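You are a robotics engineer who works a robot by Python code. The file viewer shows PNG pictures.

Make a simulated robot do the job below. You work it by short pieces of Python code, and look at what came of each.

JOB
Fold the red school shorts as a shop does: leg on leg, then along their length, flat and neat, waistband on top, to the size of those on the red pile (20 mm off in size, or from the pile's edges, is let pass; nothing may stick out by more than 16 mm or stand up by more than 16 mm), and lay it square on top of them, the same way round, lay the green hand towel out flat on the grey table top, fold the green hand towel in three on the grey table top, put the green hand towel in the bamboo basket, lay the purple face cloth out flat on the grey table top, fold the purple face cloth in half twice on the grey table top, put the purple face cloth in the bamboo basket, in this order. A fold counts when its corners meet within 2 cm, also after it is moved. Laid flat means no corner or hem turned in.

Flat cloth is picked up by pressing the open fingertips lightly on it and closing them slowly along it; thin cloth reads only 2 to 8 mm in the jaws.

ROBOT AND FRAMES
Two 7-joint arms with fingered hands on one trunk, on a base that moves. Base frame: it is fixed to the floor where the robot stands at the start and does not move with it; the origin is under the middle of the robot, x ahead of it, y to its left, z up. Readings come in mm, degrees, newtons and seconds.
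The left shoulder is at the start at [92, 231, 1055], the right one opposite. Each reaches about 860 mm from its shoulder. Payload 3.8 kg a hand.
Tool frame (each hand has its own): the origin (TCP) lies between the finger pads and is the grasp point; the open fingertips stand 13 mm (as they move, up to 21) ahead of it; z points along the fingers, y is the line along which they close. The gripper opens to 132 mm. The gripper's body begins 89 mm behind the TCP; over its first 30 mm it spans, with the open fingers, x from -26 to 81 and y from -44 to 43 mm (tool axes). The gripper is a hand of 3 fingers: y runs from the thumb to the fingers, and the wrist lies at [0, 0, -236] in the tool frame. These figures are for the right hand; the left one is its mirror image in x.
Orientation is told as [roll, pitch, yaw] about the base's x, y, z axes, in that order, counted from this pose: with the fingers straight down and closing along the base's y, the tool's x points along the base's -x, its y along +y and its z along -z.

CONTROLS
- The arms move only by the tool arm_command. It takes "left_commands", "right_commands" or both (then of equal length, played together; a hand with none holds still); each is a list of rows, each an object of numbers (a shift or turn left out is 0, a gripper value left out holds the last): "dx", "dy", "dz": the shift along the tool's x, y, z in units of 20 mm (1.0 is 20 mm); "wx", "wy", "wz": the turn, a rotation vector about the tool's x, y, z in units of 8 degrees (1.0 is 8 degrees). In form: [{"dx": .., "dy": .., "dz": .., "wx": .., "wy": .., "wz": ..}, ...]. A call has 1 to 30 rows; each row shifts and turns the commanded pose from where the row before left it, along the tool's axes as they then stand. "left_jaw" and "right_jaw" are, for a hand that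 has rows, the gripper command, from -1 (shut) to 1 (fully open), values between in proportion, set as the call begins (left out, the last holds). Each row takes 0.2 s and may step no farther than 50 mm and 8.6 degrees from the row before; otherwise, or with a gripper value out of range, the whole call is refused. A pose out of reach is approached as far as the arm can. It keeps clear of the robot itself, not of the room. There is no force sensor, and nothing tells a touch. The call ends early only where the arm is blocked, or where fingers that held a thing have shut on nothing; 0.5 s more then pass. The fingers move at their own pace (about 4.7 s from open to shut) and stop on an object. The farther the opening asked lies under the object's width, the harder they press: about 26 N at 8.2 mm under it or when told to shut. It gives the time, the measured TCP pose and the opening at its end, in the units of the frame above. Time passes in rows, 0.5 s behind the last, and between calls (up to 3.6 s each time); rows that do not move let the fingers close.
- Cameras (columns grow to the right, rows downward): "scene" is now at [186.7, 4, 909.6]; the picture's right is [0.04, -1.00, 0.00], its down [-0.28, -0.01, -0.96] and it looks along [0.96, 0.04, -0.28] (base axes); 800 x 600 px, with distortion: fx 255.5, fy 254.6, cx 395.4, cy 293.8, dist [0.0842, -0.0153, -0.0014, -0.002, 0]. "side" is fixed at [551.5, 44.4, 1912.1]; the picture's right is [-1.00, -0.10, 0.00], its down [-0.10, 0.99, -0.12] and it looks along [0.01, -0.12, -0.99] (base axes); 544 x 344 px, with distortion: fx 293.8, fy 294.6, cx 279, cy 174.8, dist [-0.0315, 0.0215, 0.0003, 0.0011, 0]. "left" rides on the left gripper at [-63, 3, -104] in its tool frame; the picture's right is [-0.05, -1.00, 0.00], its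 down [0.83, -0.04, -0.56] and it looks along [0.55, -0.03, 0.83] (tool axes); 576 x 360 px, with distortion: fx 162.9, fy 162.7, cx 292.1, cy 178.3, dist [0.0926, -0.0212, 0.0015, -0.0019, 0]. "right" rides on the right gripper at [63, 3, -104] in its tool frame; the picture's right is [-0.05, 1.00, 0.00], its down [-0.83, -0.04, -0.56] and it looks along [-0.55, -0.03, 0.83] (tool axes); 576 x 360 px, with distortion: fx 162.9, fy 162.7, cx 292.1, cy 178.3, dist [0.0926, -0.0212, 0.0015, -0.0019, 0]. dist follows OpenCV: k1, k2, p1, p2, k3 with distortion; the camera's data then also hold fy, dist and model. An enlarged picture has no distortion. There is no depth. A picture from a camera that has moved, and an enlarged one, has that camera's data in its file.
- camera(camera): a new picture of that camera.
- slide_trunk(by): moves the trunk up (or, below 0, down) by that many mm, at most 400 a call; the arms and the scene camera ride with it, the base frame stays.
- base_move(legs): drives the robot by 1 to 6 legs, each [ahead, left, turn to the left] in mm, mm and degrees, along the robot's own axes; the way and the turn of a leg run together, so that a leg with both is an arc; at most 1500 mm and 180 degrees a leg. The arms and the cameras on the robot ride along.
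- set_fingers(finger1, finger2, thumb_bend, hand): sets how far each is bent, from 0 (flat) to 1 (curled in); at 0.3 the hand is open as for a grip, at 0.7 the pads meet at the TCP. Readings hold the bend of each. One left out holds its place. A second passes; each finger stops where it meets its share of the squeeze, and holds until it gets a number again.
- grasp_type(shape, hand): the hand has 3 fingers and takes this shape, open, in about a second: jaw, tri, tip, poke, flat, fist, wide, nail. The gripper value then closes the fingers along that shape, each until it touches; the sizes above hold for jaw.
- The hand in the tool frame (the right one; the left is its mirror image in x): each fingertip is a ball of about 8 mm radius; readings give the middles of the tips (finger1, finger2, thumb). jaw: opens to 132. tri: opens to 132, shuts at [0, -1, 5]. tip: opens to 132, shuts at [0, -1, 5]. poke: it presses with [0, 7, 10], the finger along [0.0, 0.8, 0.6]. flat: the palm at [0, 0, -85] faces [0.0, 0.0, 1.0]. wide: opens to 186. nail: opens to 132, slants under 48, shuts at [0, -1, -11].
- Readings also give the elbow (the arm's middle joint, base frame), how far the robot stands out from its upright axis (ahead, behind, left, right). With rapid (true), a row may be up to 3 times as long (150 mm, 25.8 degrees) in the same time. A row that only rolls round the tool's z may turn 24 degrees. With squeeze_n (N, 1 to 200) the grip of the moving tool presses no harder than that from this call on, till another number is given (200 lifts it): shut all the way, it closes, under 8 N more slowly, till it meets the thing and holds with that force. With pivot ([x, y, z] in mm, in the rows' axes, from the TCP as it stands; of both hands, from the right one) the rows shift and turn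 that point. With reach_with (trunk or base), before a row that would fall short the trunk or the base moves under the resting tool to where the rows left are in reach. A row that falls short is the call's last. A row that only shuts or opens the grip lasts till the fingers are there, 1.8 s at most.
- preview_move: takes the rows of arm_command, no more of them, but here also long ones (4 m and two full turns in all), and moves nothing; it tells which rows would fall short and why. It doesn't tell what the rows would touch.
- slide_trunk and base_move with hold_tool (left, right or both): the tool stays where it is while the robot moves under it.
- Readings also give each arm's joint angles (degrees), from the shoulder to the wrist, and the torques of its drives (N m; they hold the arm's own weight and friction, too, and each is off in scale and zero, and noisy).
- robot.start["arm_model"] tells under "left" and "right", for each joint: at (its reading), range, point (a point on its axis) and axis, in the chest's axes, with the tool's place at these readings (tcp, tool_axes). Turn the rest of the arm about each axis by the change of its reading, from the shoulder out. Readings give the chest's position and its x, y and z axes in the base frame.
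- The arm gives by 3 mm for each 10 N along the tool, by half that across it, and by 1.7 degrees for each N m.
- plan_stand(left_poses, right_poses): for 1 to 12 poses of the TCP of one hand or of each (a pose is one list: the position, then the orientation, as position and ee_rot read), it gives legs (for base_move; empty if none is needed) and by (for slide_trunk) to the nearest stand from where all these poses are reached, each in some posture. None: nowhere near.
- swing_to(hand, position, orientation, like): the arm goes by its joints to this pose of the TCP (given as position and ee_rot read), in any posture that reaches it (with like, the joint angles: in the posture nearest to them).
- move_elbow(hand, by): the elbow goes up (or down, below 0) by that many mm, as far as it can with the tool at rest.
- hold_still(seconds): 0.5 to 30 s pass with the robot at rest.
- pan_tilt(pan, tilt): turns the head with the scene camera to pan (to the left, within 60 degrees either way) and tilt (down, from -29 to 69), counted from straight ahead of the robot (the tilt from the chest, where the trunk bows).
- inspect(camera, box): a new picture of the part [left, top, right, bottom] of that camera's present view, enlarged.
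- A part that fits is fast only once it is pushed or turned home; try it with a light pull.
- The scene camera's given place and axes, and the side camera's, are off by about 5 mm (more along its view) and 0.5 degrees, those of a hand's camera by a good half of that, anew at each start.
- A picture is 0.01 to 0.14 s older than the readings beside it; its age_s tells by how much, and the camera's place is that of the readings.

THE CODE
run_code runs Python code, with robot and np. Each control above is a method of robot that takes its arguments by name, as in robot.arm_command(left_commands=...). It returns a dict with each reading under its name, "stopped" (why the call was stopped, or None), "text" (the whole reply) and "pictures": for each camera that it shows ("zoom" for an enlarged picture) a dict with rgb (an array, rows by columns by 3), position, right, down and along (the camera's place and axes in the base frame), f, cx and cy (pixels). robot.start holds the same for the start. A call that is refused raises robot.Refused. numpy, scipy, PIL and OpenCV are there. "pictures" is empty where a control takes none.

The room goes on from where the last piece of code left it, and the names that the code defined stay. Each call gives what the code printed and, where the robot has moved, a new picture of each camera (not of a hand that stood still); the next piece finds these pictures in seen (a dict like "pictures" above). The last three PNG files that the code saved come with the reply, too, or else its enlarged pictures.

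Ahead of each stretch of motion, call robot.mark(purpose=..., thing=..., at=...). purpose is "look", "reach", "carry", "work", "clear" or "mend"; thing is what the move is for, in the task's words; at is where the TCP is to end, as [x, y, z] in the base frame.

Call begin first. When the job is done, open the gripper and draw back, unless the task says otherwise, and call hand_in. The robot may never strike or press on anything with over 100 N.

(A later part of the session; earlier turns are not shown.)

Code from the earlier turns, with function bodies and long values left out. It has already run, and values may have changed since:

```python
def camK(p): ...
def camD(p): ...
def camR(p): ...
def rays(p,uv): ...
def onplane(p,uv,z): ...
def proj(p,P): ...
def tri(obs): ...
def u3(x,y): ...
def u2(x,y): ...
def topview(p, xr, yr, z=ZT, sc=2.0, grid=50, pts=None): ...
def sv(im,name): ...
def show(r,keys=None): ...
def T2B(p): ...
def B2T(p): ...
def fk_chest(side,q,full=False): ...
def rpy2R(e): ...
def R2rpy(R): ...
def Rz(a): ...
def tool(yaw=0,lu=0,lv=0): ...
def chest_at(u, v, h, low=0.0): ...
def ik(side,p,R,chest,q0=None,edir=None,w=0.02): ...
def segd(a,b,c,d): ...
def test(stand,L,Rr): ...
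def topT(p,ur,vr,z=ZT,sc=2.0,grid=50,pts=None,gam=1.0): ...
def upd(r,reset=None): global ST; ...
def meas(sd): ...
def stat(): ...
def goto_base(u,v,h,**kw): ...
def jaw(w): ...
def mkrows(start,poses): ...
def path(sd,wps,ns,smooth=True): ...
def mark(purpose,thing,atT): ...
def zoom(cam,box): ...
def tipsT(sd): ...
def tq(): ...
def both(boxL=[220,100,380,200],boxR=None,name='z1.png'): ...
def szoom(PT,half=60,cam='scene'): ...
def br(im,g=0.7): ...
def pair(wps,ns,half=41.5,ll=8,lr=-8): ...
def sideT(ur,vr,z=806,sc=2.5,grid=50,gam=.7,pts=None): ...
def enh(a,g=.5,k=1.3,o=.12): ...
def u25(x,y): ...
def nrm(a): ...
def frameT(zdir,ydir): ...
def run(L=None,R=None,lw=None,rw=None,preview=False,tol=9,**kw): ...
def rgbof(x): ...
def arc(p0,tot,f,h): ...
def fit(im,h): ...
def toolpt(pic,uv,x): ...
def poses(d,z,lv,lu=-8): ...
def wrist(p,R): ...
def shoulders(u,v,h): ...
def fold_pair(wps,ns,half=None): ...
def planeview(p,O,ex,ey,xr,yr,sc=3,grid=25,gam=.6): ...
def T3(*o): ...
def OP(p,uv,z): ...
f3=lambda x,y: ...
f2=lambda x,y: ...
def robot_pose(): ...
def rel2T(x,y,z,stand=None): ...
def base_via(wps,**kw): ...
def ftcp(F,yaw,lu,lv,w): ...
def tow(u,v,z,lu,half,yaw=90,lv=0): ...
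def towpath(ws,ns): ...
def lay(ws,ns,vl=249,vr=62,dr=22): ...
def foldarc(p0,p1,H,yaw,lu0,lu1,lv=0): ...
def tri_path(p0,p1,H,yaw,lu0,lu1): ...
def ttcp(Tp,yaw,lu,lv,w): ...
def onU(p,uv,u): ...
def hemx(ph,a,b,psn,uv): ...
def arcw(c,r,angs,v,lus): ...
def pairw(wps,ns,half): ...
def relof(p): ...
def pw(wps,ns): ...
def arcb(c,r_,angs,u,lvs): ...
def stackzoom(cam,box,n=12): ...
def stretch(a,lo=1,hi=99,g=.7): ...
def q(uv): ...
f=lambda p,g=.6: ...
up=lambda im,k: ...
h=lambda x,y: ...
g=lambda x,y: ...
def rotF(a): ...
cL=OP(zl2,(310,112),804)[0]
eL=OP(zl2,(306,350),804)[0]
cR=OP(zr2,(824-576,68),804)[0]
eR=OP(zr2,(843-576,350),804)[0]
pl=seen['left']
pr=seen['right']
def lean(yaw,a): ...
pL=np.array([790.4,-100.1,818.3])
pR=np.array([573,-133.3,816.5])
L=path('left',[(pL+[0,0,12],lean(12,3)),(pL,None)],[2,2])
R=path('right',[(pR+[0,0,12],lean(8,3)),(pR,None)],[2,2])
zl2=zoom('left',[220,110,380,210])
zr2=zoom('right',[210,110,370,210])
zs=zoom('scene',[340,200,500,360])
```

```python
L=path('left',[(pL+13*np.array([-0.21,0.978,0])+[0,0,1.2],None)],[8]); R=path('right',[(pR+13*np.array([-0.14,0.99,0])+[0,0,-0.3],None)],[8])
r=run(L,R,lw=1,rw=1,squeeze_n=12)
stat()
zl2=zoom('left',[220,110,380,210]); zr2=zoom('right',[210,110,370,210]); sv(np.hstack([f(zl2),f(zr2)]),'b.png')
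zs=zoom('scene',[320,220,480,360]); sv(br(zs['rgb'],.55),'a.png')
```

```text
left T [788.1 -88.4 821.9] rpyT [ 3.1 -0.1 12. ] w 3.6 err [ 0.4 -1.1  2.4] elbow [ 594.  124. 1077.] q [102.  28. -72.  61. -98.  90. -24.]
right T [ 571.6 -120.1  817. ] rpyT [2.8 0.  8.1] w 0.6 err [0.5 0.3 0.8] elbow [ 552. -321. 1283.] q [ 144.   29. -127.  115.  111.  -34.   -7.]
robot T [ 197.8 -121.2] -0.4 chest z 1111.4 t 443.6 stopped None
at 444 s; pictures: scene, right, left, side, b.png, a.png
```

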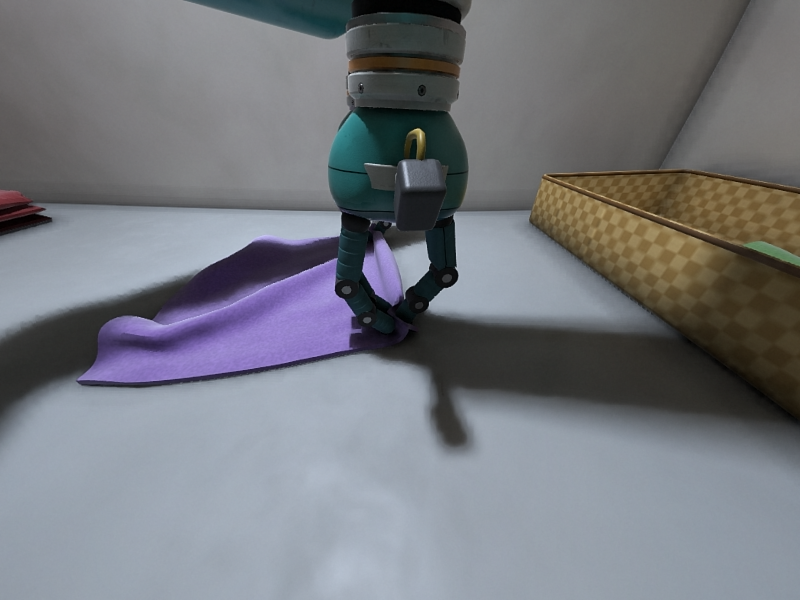

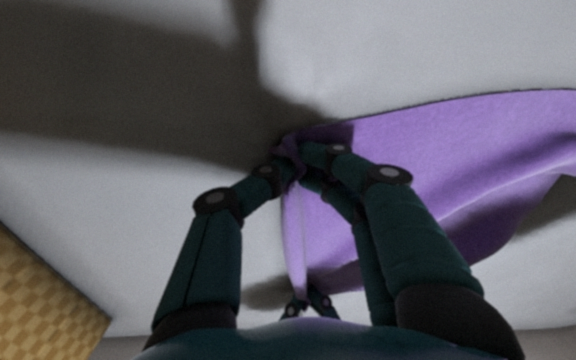

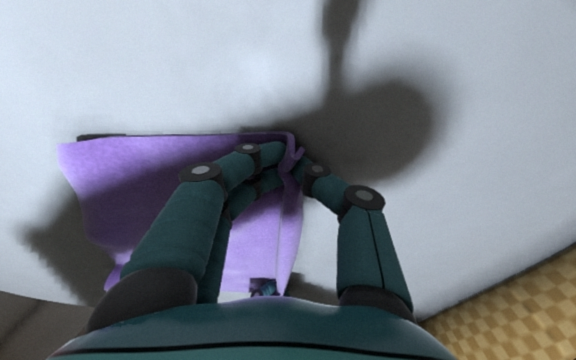

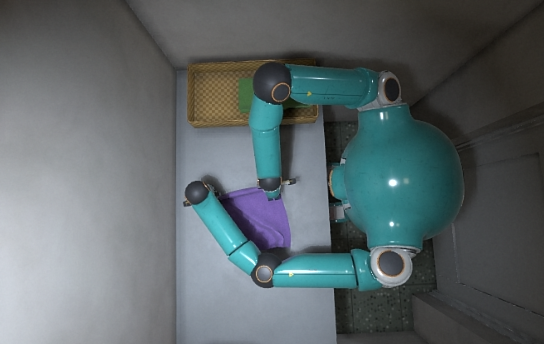

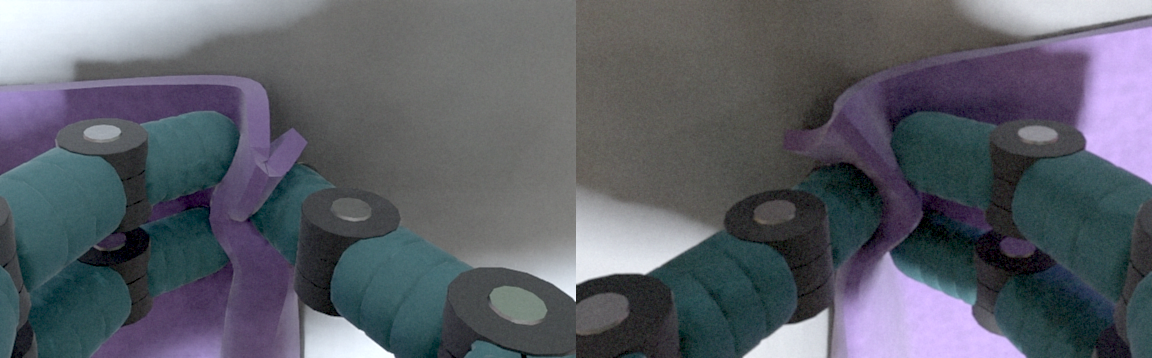

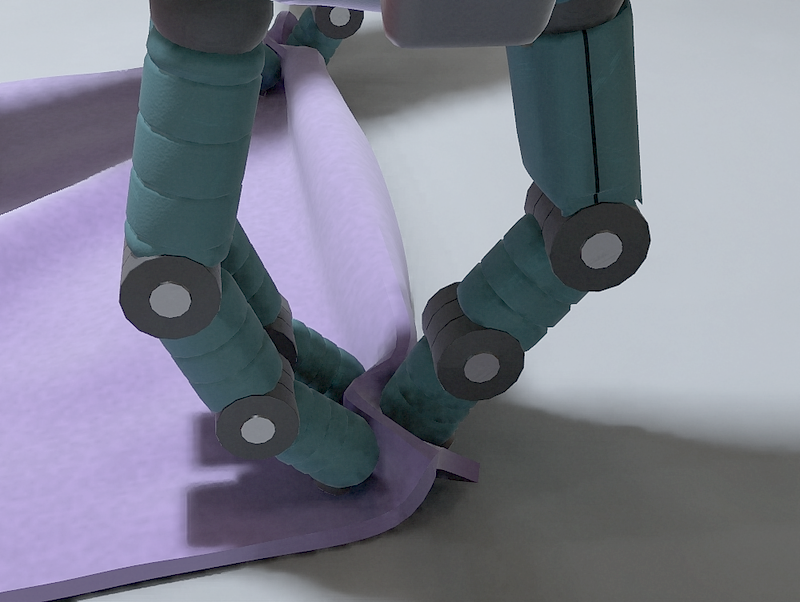

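```python
def pairp(wps,ns,half,dl=3.0):
    Lw=[];Rw=[]
    for (u,v,z,ph,le) in wps:
        dd=np.array([np.cos(np.radians(ph)),np.sin(np.radians(ph)),0])*half; M=np.array([u,v,z],float)
        Lw.append((M+dd+[0,0,1],Rz(ph-90)@tool(90+dl,le,0))); Rw.append((M-dd,Rz(ph-90)@tool(90,le,0)))
    return path('left',Lw,ns),path('right',Rw,ns)
HP=109.5
mark('work','purple face cloth',(680,-90,1085))
L,R=pairp([(678,-88,870,11,2),(672,-55,965,32,0),(668,-60,1050,64,0),(665,-90,1085,90,0)],[3,4,5,4],HP)
r=run(L,R)
stat()
zs=zoom('scene',[150,0,650,375]); sv(br(zs['rgb'],.55),'a.png')
zl2=zoom('left',[220,70,380,200]); zr2=zoom('right',[210,70,370,200]); sv(np.hstack([f(zl2),f(zr2)]),'b.png')
```

```text
left T [ 664.5   17.1 1087.7] rpyT [-0.1  0.1 92.9] w 2.2 err [-0.5 -2.4  1.7] elbow [ 527.  272. 1248.] q [127.  64. -72.  99. -66. 102.  70.]
right T [ 665.  -197.6 1085.2] rpyT [ 0.2 -0.3 90.5] w 0.0 err [-0.   1.9  0.2] elbow [ 513. -456. 1316.] q [ 145.   56.  -97.   94.  125.  -88. -116.]
robot T [ 197.7 -121.1] -0.4 chest z 1111.5 t 447.5 stopped None
at 449 s; pictures: scene, right, left, side, a.png, b.png
```

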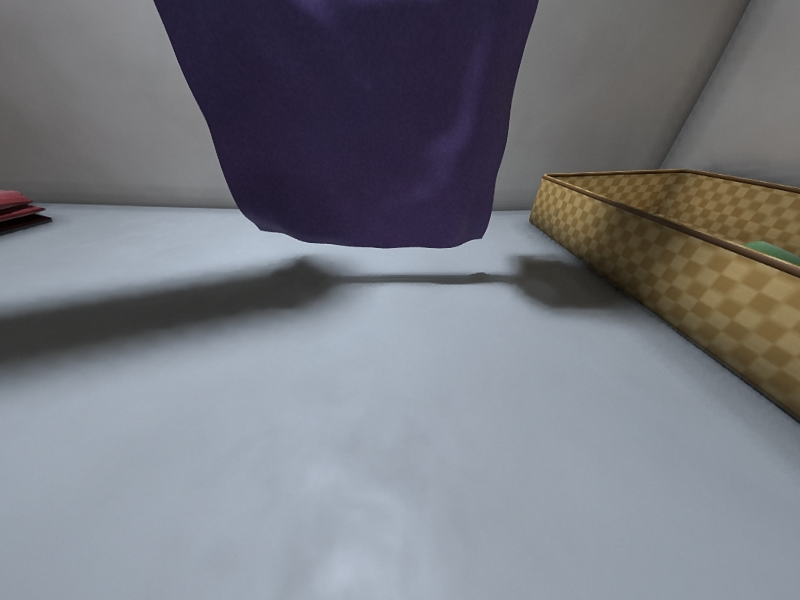

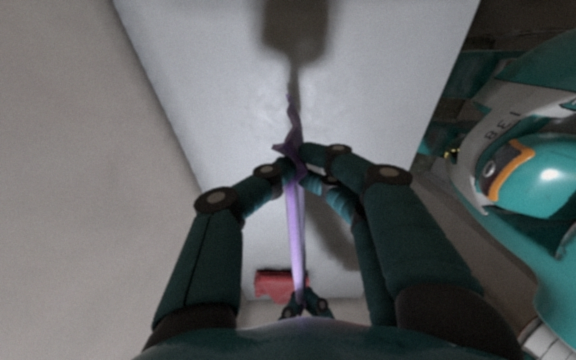

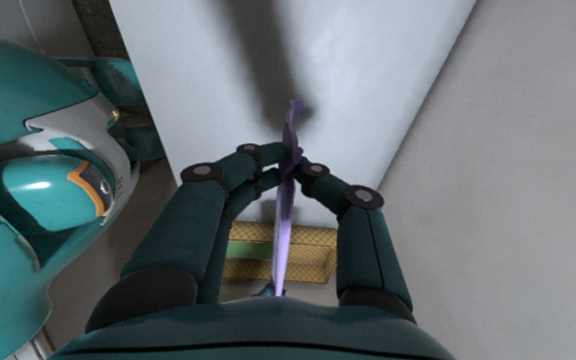

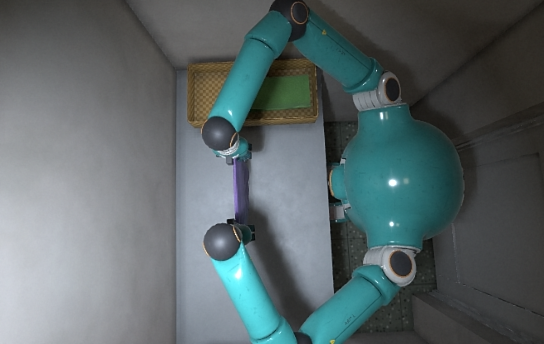

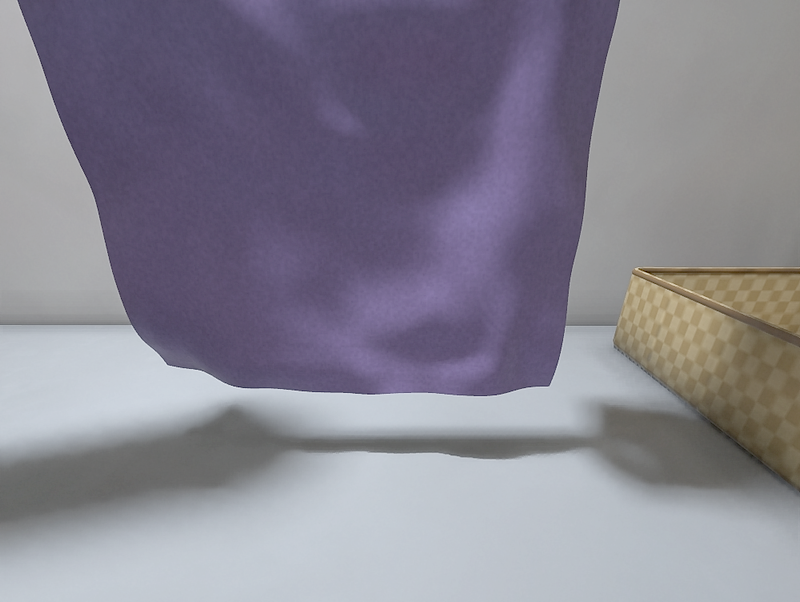

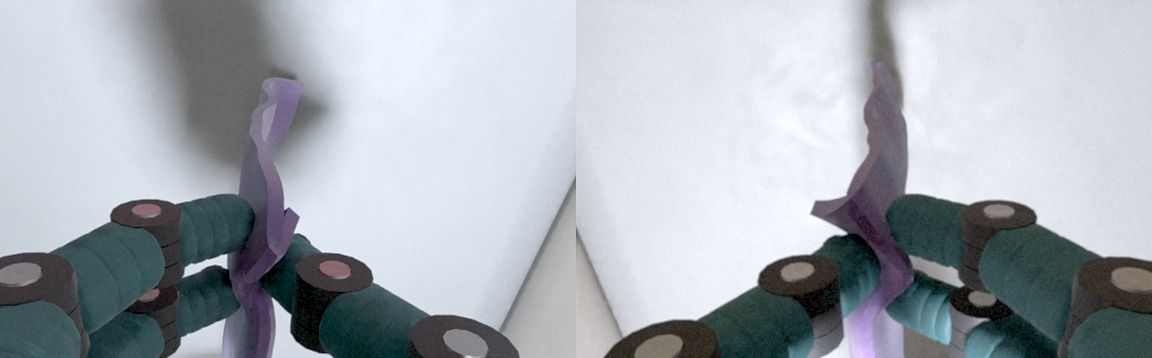

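```python
print(onU(zs,(400,393),665),onU(zs,(550,385),665),onU(zs,(170,366),683))
HP=107.2
L,R=pairp([(745,-90,1082,90,-4),(818,-90,1076,90,-6),(806,-90,1050,90,-6),(760,-90,1000,90,-6),(700,-90,940,90,-5)],[3,3,2,3,3],HP,dl=2)
r=run(L,R)
stat()
sv(sideT((520,900),(-280,100),z=805,sc=2.4,grid=20),'c.png')
zl2=zoom('left',[220,70,420,200]); zr2=zoom('right',[170,70,370,200]); sv(np.hstack([f(zl2),f(zr2)]),'b.png')
```

```text
[[ 665.  -127.6  833.3]] [[ 665.  -230.5  839. ]] [[683.   35.3 846.1]]
left T [699.7  14.9 943.4] rpyT [-5.3  0.5 92. ] w 2.2 err [-0.3 -2.3  2.4] elbow [ 543.  283. 1185.] q [113.  63. -78. 106. -84.  86.  71.]
right T [ 701.1 -195.9  941. ] rpyT [-5.1  0.1 90.5] w 0.0 err [1.1 1.3 1. ] elbow [ 549. -451. 1262.] q [ 134.   52. -104.  101.  109.  -69. -111.]
robot T [ 197.7 -121.2] -0.4 chest z 1111.6 t 455.4 stopped None
at 456 s; pictures: scene, right, left, side, c.png, b.png
```

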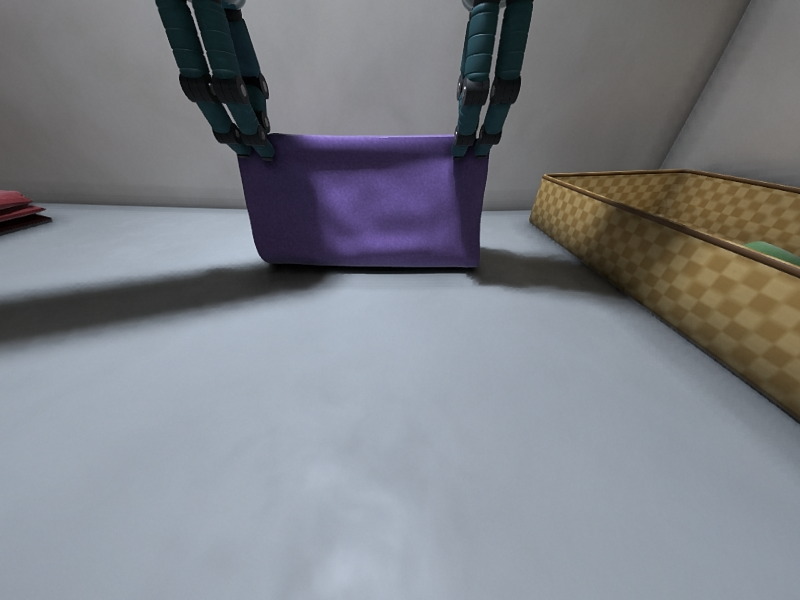

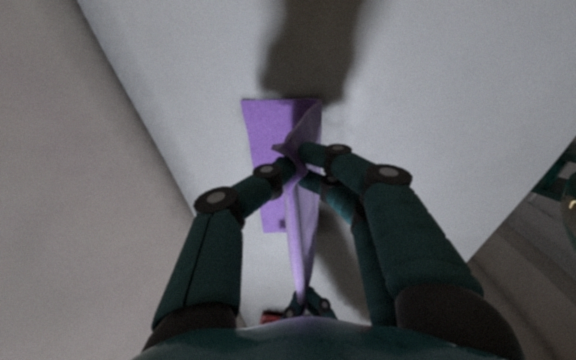

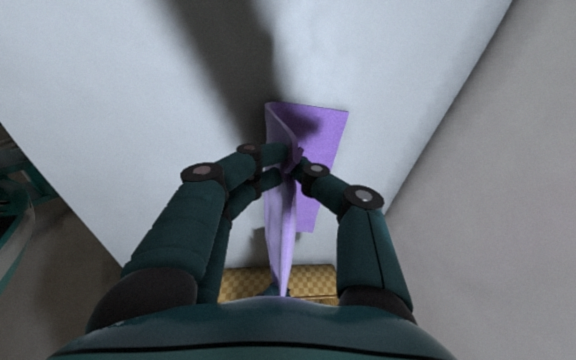

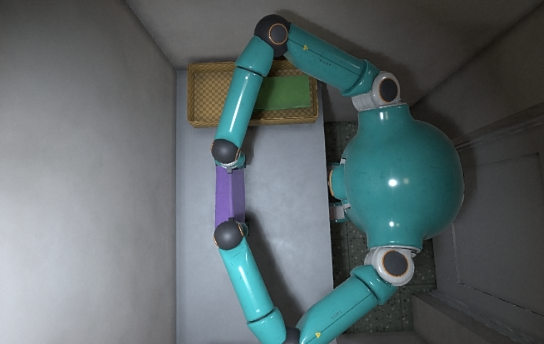

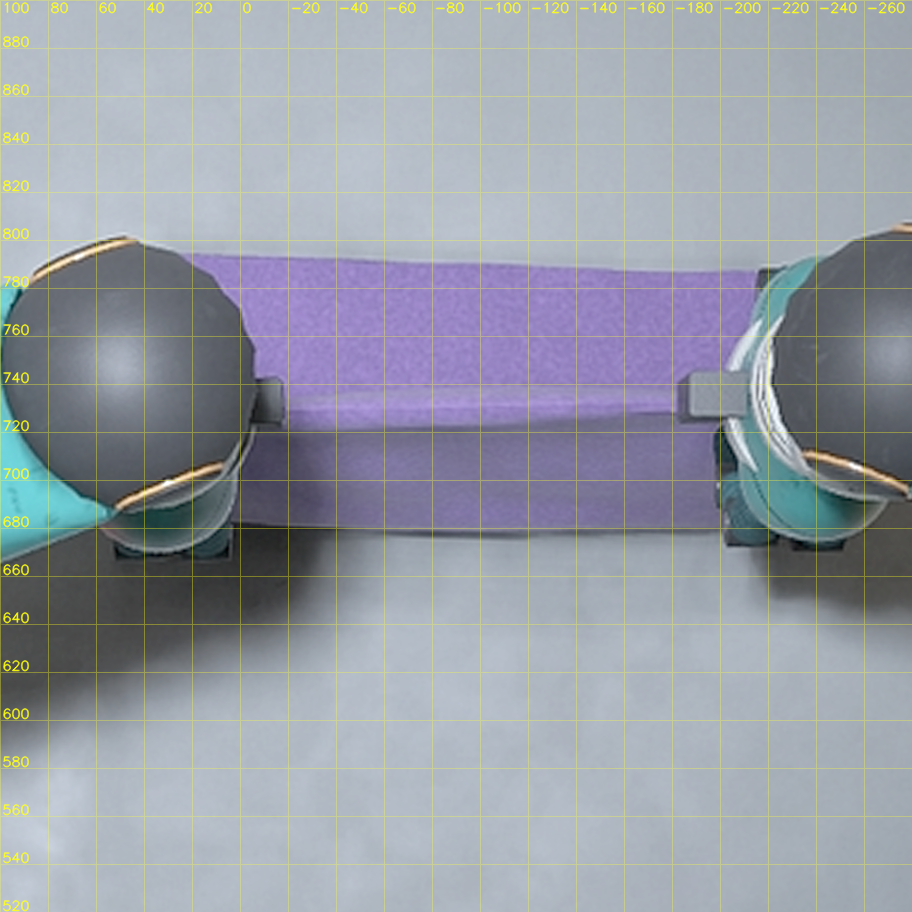

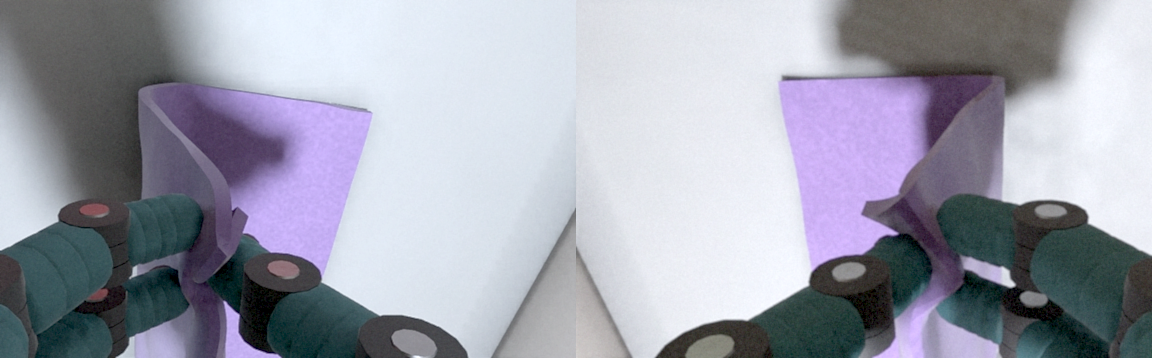

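```python
L,R=pairp([(625,-90,885,90,-2),(575,-90,846,90,1),(556,-90,828,90,2)],[3,3,2],HP,dl=2)
r=run(L,R)
a=sideT((480,840),(-280,100),z=805,sc=2,grid=20)
mark('clear','purple face cloth',(545,-197,862))
L,R=pairp([(550,-90,832,90,3),(542,-90,842,90,5),(541,-90,862,90,5)],[3,3,3],HP,dl=1)
r=run(L,R,lw=39,rw=39)
stat()
sv(np.hstack([a,sideT((480,840),(-280,100),z=805,sc=2,grid=20)]),'c.png')
zl2=zoom('left',[220,80,420,205]); zr2=zoom('right',[170,80,370,205]); sv(np.hstack([f(zl2),f(zr2)]),'b.png')
```

```text
left T [541.   16.6 863.5] rpyT [ 4.8 -0.1 91.2] w 39.7 err [-0.  -0.6  0.5] elbow [ 530.  309. 1151.] q [105.  66. -81. 132. -86.  80.  90.]
right T [ 541.8 -196.6  861.4] rpyT [ 4.9 -0.1 90.2] w 40.3 err [ 0.8  0.6 -0.6] elbow [ 554. -456. 1245.] q [ 131.   52. -108.  127.  103.  -59.  -88.]
robot T [ 197.7 -121.2] -0.4 chest z 1111.4 t 460.6 stopped None
at 461 s; pictures: scene, right, left, side, c.png, b.png
```

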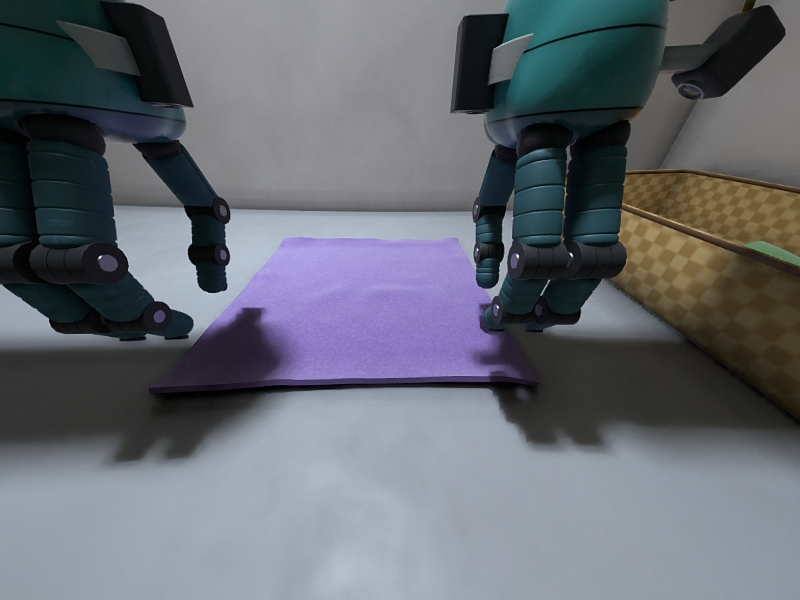

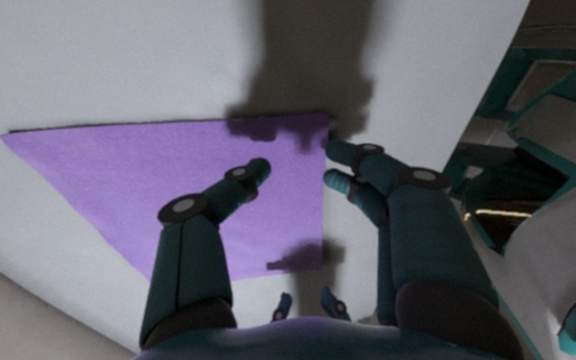

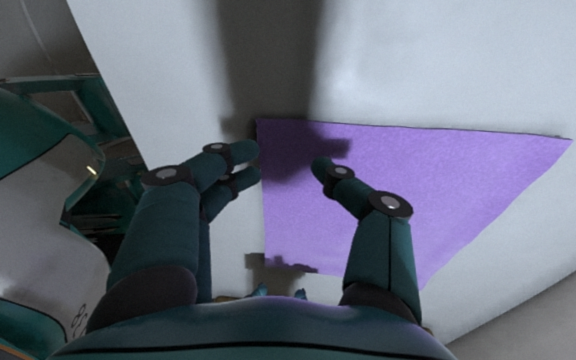

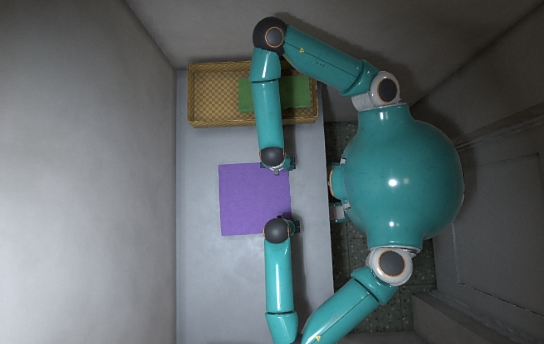

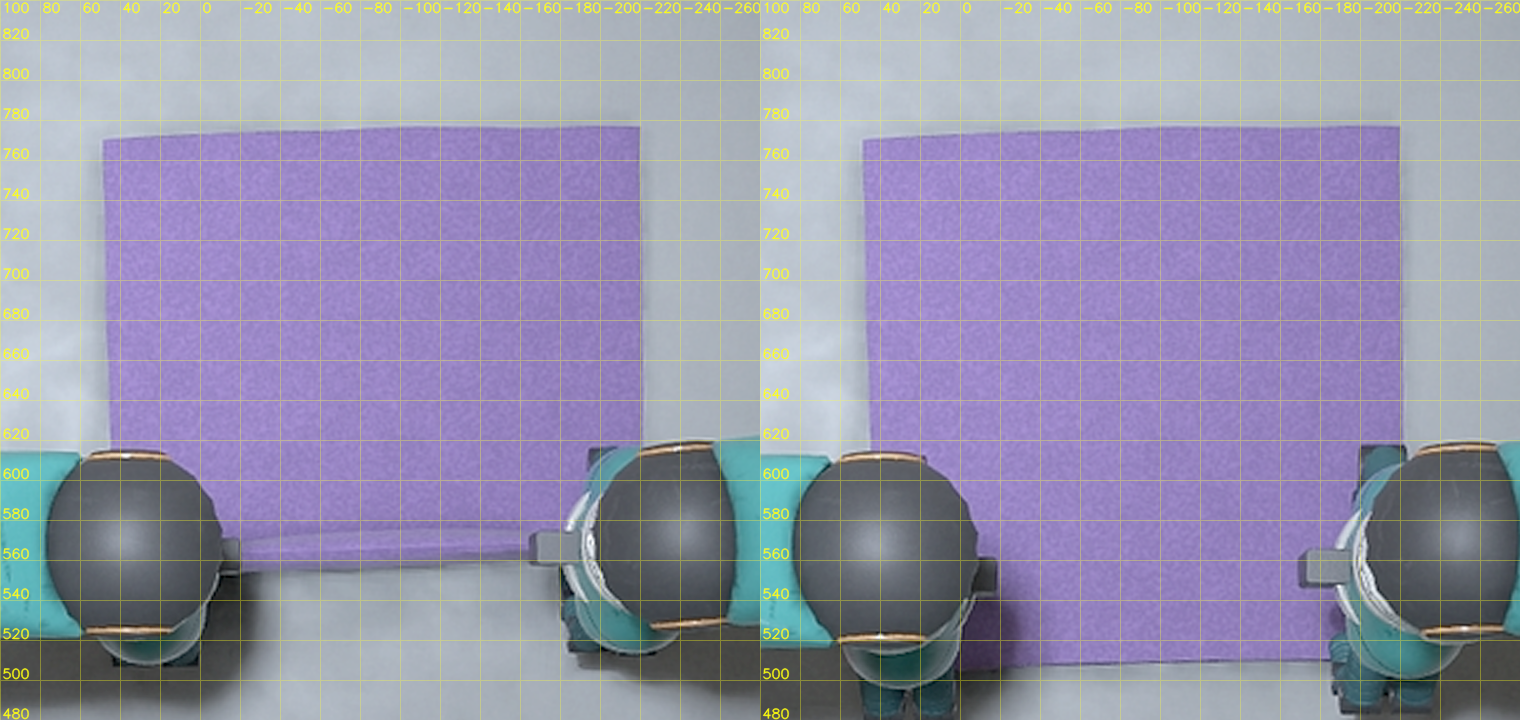

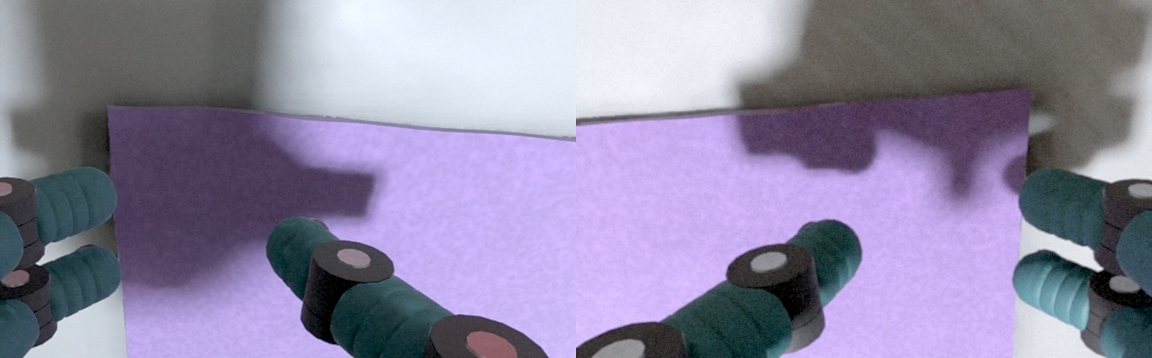

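```python
pl=seen['left'];pr=seen['right']
print('L near',[OP(zl2,(108,106),z)[0].round(1) for z in(805,812)],'edge',OP(zl2,(126,350),806),'side',OP(zl2,(570,139),804),'far',OP(pl,(571,141),804))
print('R near',[OP(zr2,(1031-576,90),z)[0].round(1) for z in(805,812)],'edge',OP(zr2,(1012-576,350),806),'side',OP(zr2,(580-576,125),804),'far',OP(pr,(1,137),804))
zs=zoom('scene',[120,220,560,420]); sv(br(zs['rgb'],.6),'a.png')
ps_=seen['scene']
print(T3((zl2,(108,106)),(ps_,(149,389))),T3((zr2,(1031-576,90)),(ps_,(538,380))))
```

```text
L near [array([500.3,  37.1, 805. ]), array([502.2,  38.9, 812. ])] edge [[503.8 -71.  806. ]] side [[652.3  40.7 804. ]] far [[775.5  40.2 804. ]]
R near [array([ 500.3, -222.9,  805. ]), array([ 502.4, -224.5,  812. ])] edge [[ 500.4 -110.2  806. ]] side [[ 644.9 -221.7  804. ]] far [[ 776.1 -217.7  804. ]]
(array([501.,  39., 810.]), [0.6, 0.6]) (array([ 503., -222.,  809.]), [2.6, 2.6])
at 461 s; pictures: a.png
```

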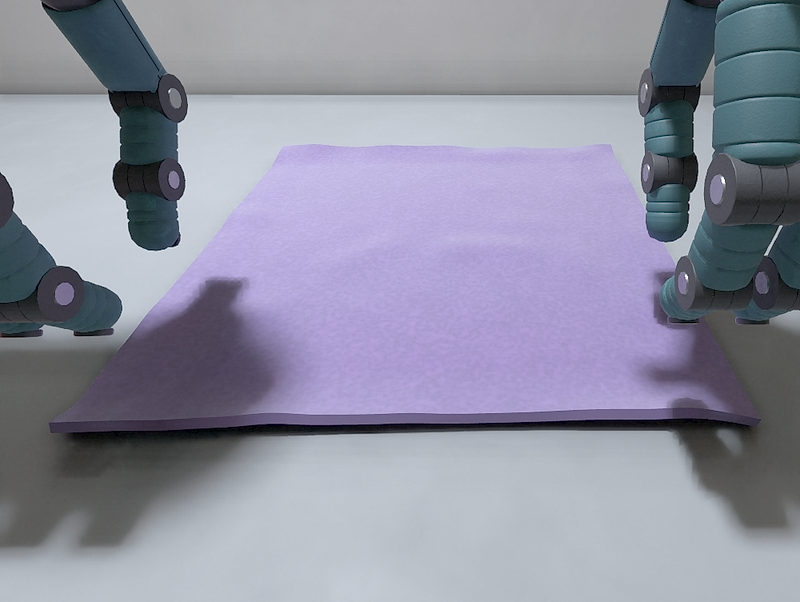

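```python
pL=np.array([514,14.5,819.3]); pR=np.array([514,-199.5,817.0])
L=path('left',[(pL+[2,0,20],tool(91,1.5,0)),(pL,tool(91,0.5,0))],[2,3]); R=path('right',[(pR+[2,0,20],tool(90.3,1.5,0)),(pR,tool(90.3,0.5,0))],[2,3])
run(L,R,preview=True)
```

```text
left_commands 5 rows, max step 21 mm 1.7 deg
right_commands 5 rows, max step 22 mm 1.8 deg
every row is in reach
left fingertips at the last pose, as now bent (base frame): [[478.0, 93.0, 815.0], [482.0, 69.0, 815.0], [536.0, 90.0, 816.0]]
right fingertips at the last pose, as now bent (base frame): [[512.0, -141.0, 812.0], [509.0, -118.0, 812.0], [566.0, -121.0, 812.0]]
at 461 s; pictures: scene, side
```

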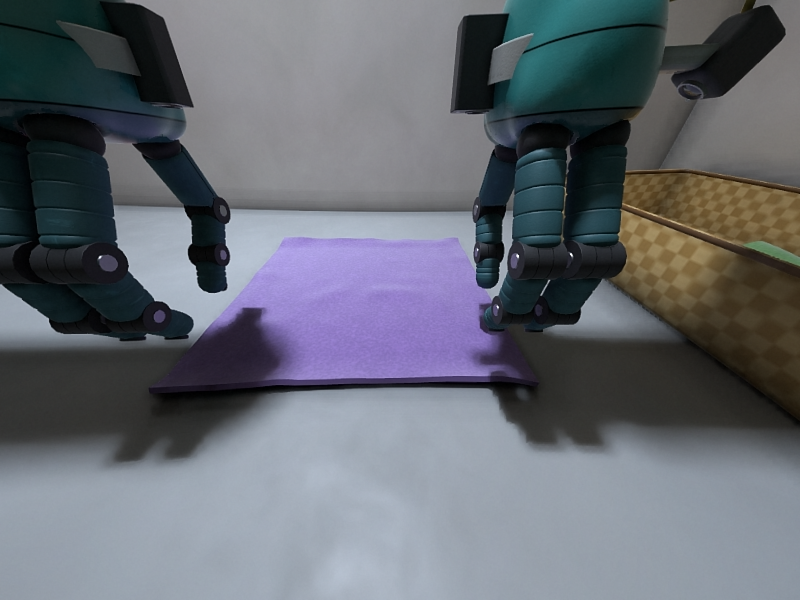

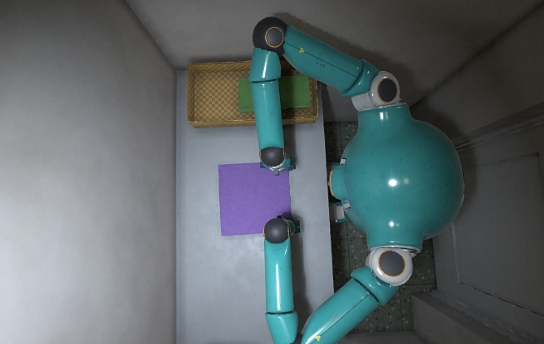

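```python
mark('reach','purple face cloth',pR)
r=run(L,R)
stat()
for sd in('left','right'): print(sd,tipsT(sd).round(1))
zl2=zoom('left',[220,110,380,210]); zr2=zoom('right',[210,110,370,210]); sv(np.hstack([f(zl2),f(zr2)]),'b.png')
zs=zoom('scene',[60,300,620,480]); sv(br(zs['rgb'],.55),'a.png')
```

```text
left T [514.4  13.7 820.5] rpyT [ 0.5 -0.1 90.8] w 39.7 err [ 0.4 -0.8  1.2] elbow [ 537.  303. 1128.] q [ 101.   64.  -86.  140. -100.   77.  100.]
right T [ 514.8 -198.5  817.2] rpyT [ 0.6  0.  90.1] w 40.4 err [0.8 1.  0.2] elbow [ 567. -436. 1228.] q [ 129.   48. -113.  134.   87.  -54.  -72.]
robot T [ 197.7 -121.2] -0.4 chest z 1110.9 t 462.1 stopped None
left [[486.1  26.2 816. ]
 [487.3   1.2 815.5]
 [543.7  14.6 816.9]]
right [[ 487.3 -210.7  812.5]
 [ 488.1 -186.9  812.9]
 [ 543.8 -198.4  813.2]]
at 462 s; pictures: scene, right, left, side, b.png, a.png
```

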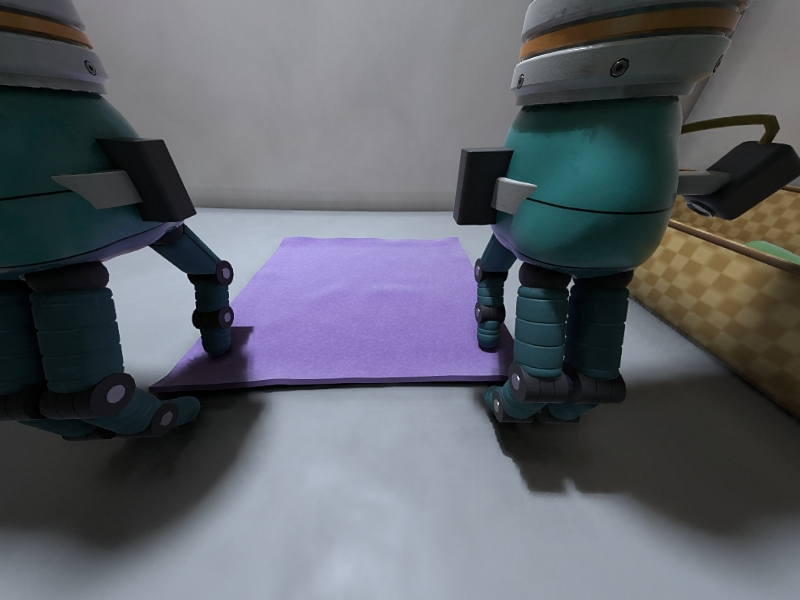

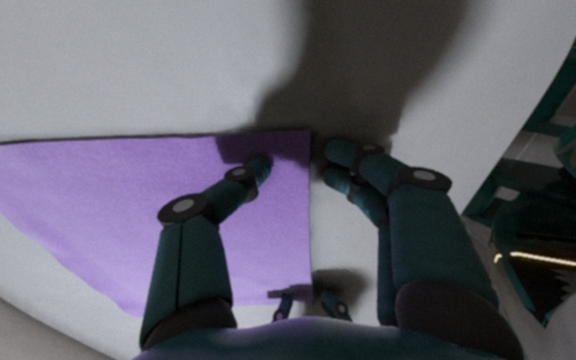

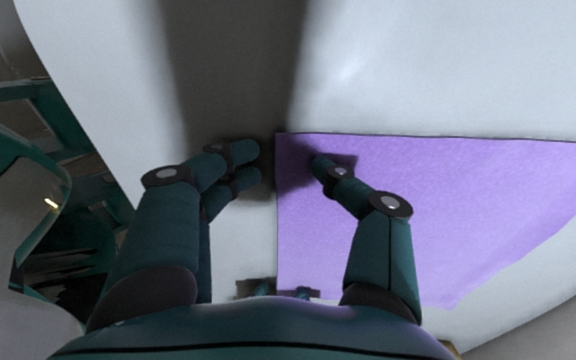

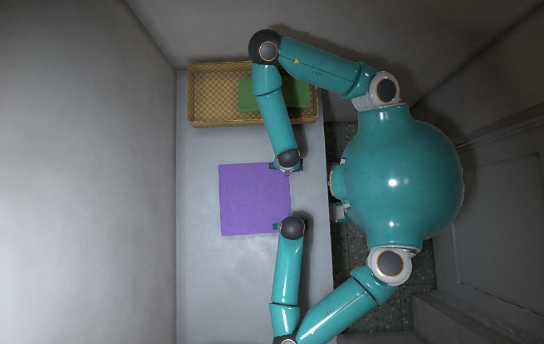

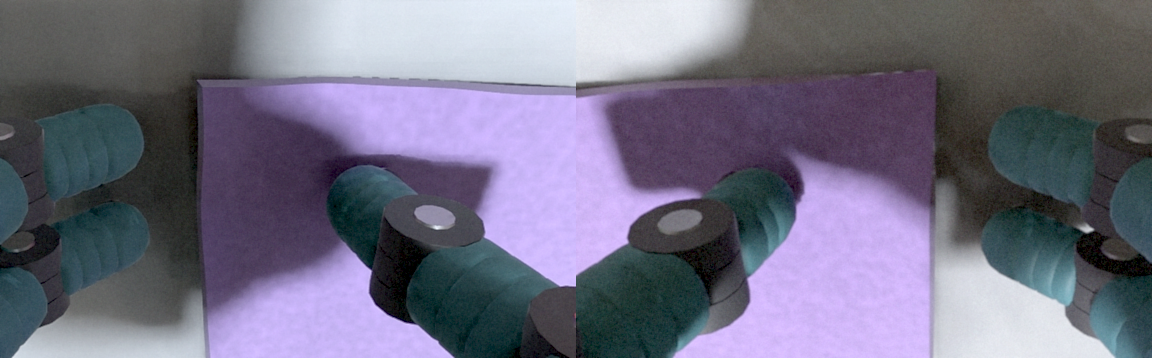

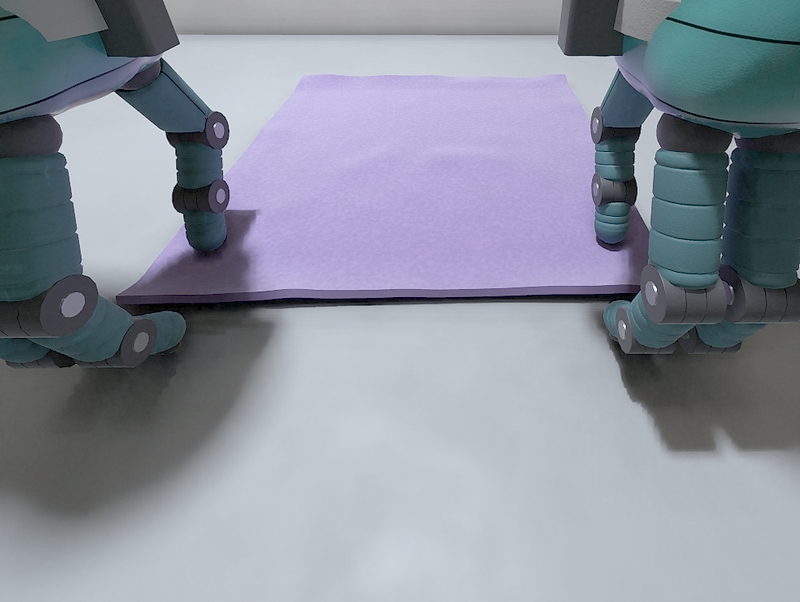

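```python
L=path('left',[(pL+[15,0.2,-0.6],None)],[8]); R=path('right',[(pR+[15,0,-0.6],None)],[8])
r=run(L,R,lw=1,rw=1,squeeze_n=10)
stat()
zl2=zoom('left',[220,110,380,210]); zr2=zoom('right',[210,110,370,210]); sv(np.hstack([f(zl2),f(zr2)]),'b.png')
zs=zoom('scene',[60,280,620,460]); sv(br(zs['rgb'],.55),'a.png')
sv(sideT((480,840),(-280,100),z=804,sc=2.6,grid=20),'c.png')
```

```text
left T [529.2  13.8 820.8] rpyT [ 0.5 -0.1 90.7] w 0.0 err [ 0.2 -0.9  2.1] elbow [ 537.  304. 1128.] q [101.  64. -86. 137. -98.  77.  97.]
right T [ 529.5 -198.6  817.7] rpyT [ 0.4 -0.2 90.2] w 0.2 err [0.5 0.9 1.3] elbow [ 565. -441. 1227.] q [ 128.   48. -113.  131.   88.  -54.  -76.]
robot T [ 197.7 -121.2] -0.4 chest z 1110.9 t 464.1 stopped None
at 465 s; pictures: scene, right, left, side, b.png, a.png, c.png
```

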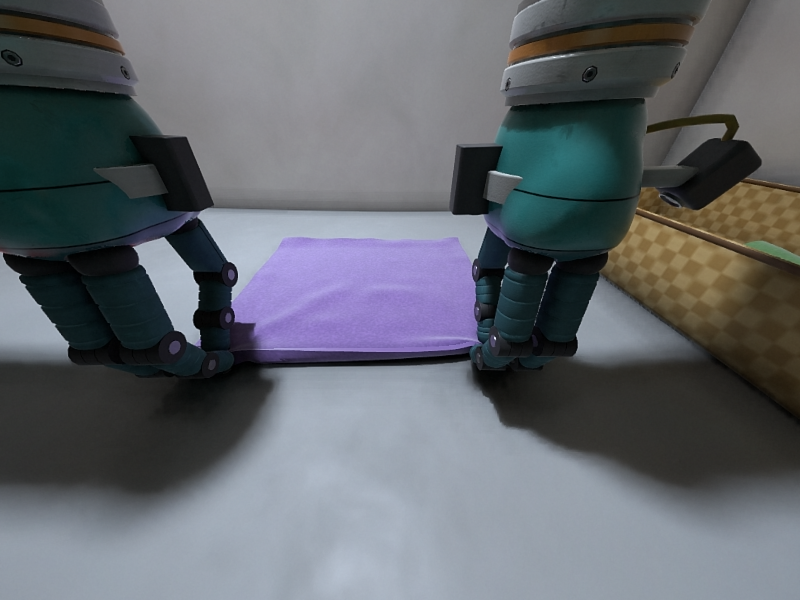

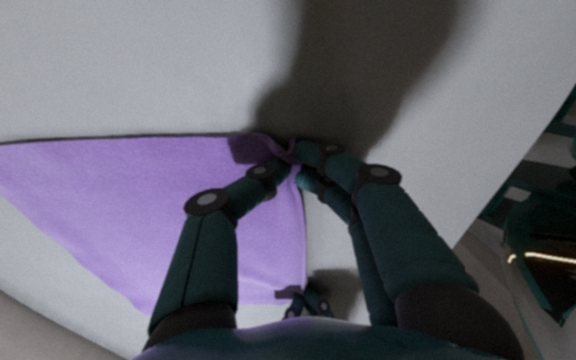

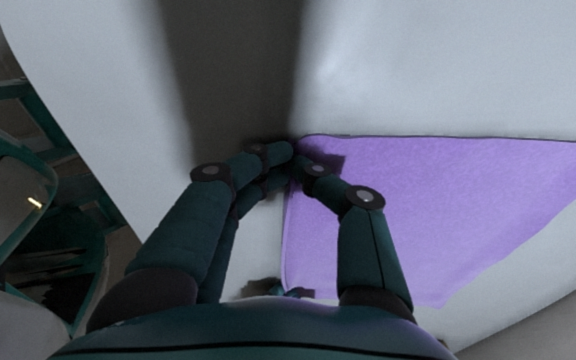

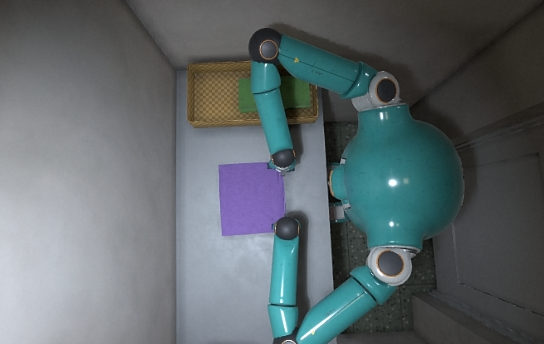

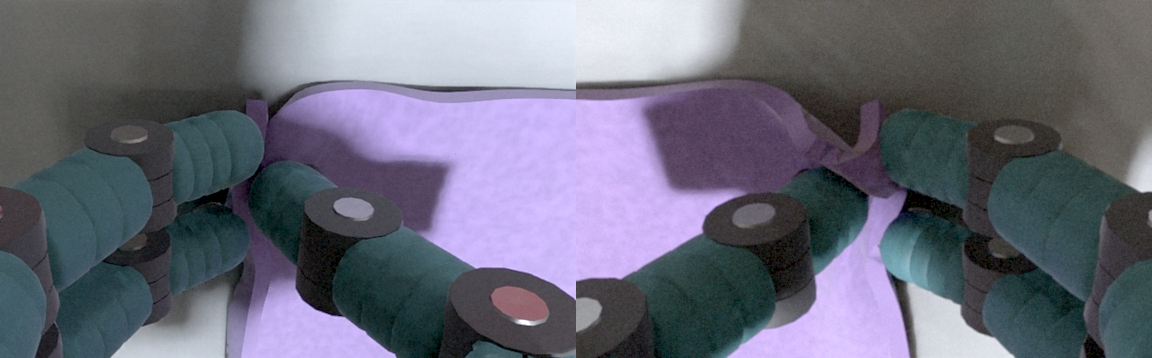

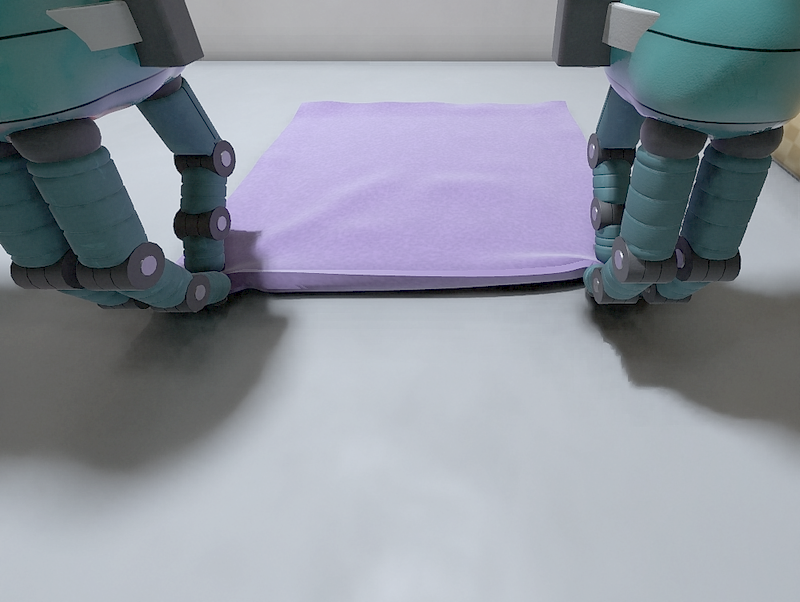

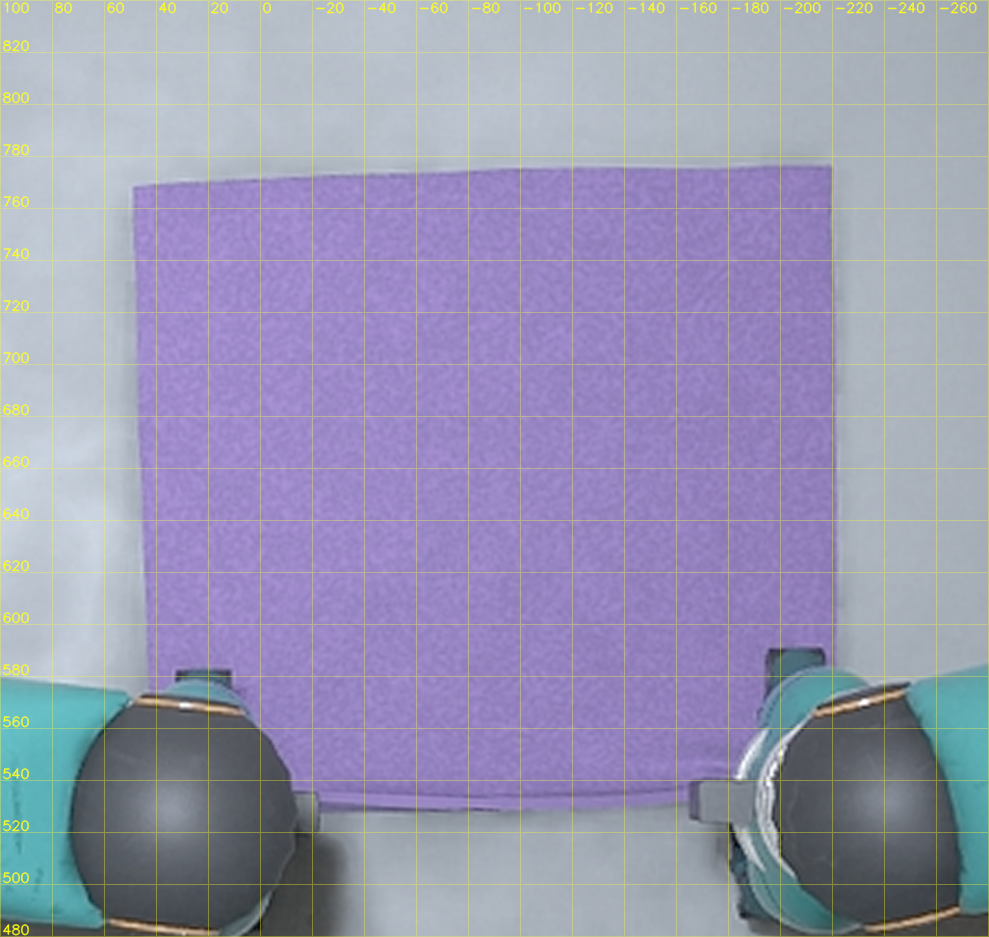

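```python
mark('work','purple face cloth',(720,-194,830))
def two(wps,ns,vL,vR,dU=0):
    Lw=[((u-dU/2,vL+dv,z+1.5),tool(91,le,0)) for u,dv,z,le in wps]; Rw=[((u+dU/2,vR+dv,z),tool(90.5,le,0)) for u,dv,z,le in wps]
    return path('left',Lw,ns),path('right',Rw,ns)
L,R=two([(538,0,850,0),(590,2,898,0),(645,4,908,2),(685,5.5,872,5)],[2,3,3,3],15.3,-199.8,dU=3)
r=run(L,R)
stat()
zl2=zoom('left',[190,80,420,224]); zr2=zoom('right',[170,80,400,224]); sv(np.hstack([f(zl2),f(zr2)]),'b.png')
sv(sideT((560,840),(-280,100),z=806,sc=2.6,grid=20),'c.png')
```

```text
left T [684.2  20.  874. ] rpyT [ 5.3 -0.1 91. ] w 0.0 err [ 0.7 -0.8  0.5] elbow [ 555.  274. 1147.] q [107.  59. -81. 100. -81.  85.  65.]
right T [ 688. -194.  871.] rpyT [ 4.9  0.  90.6] w 1.0 err [ 1.5  0.3 -1. ] elbow [ 570. -434. 1220.] q [ 127.   47. -107.   94.  114.  -68. -117.]
robot T [ 197.8 -121.2] -0.4 chest z 1109.2 t 467.4 stopped None
at 467 s; pictures: scene, right, left, side, b.png, c.png
```

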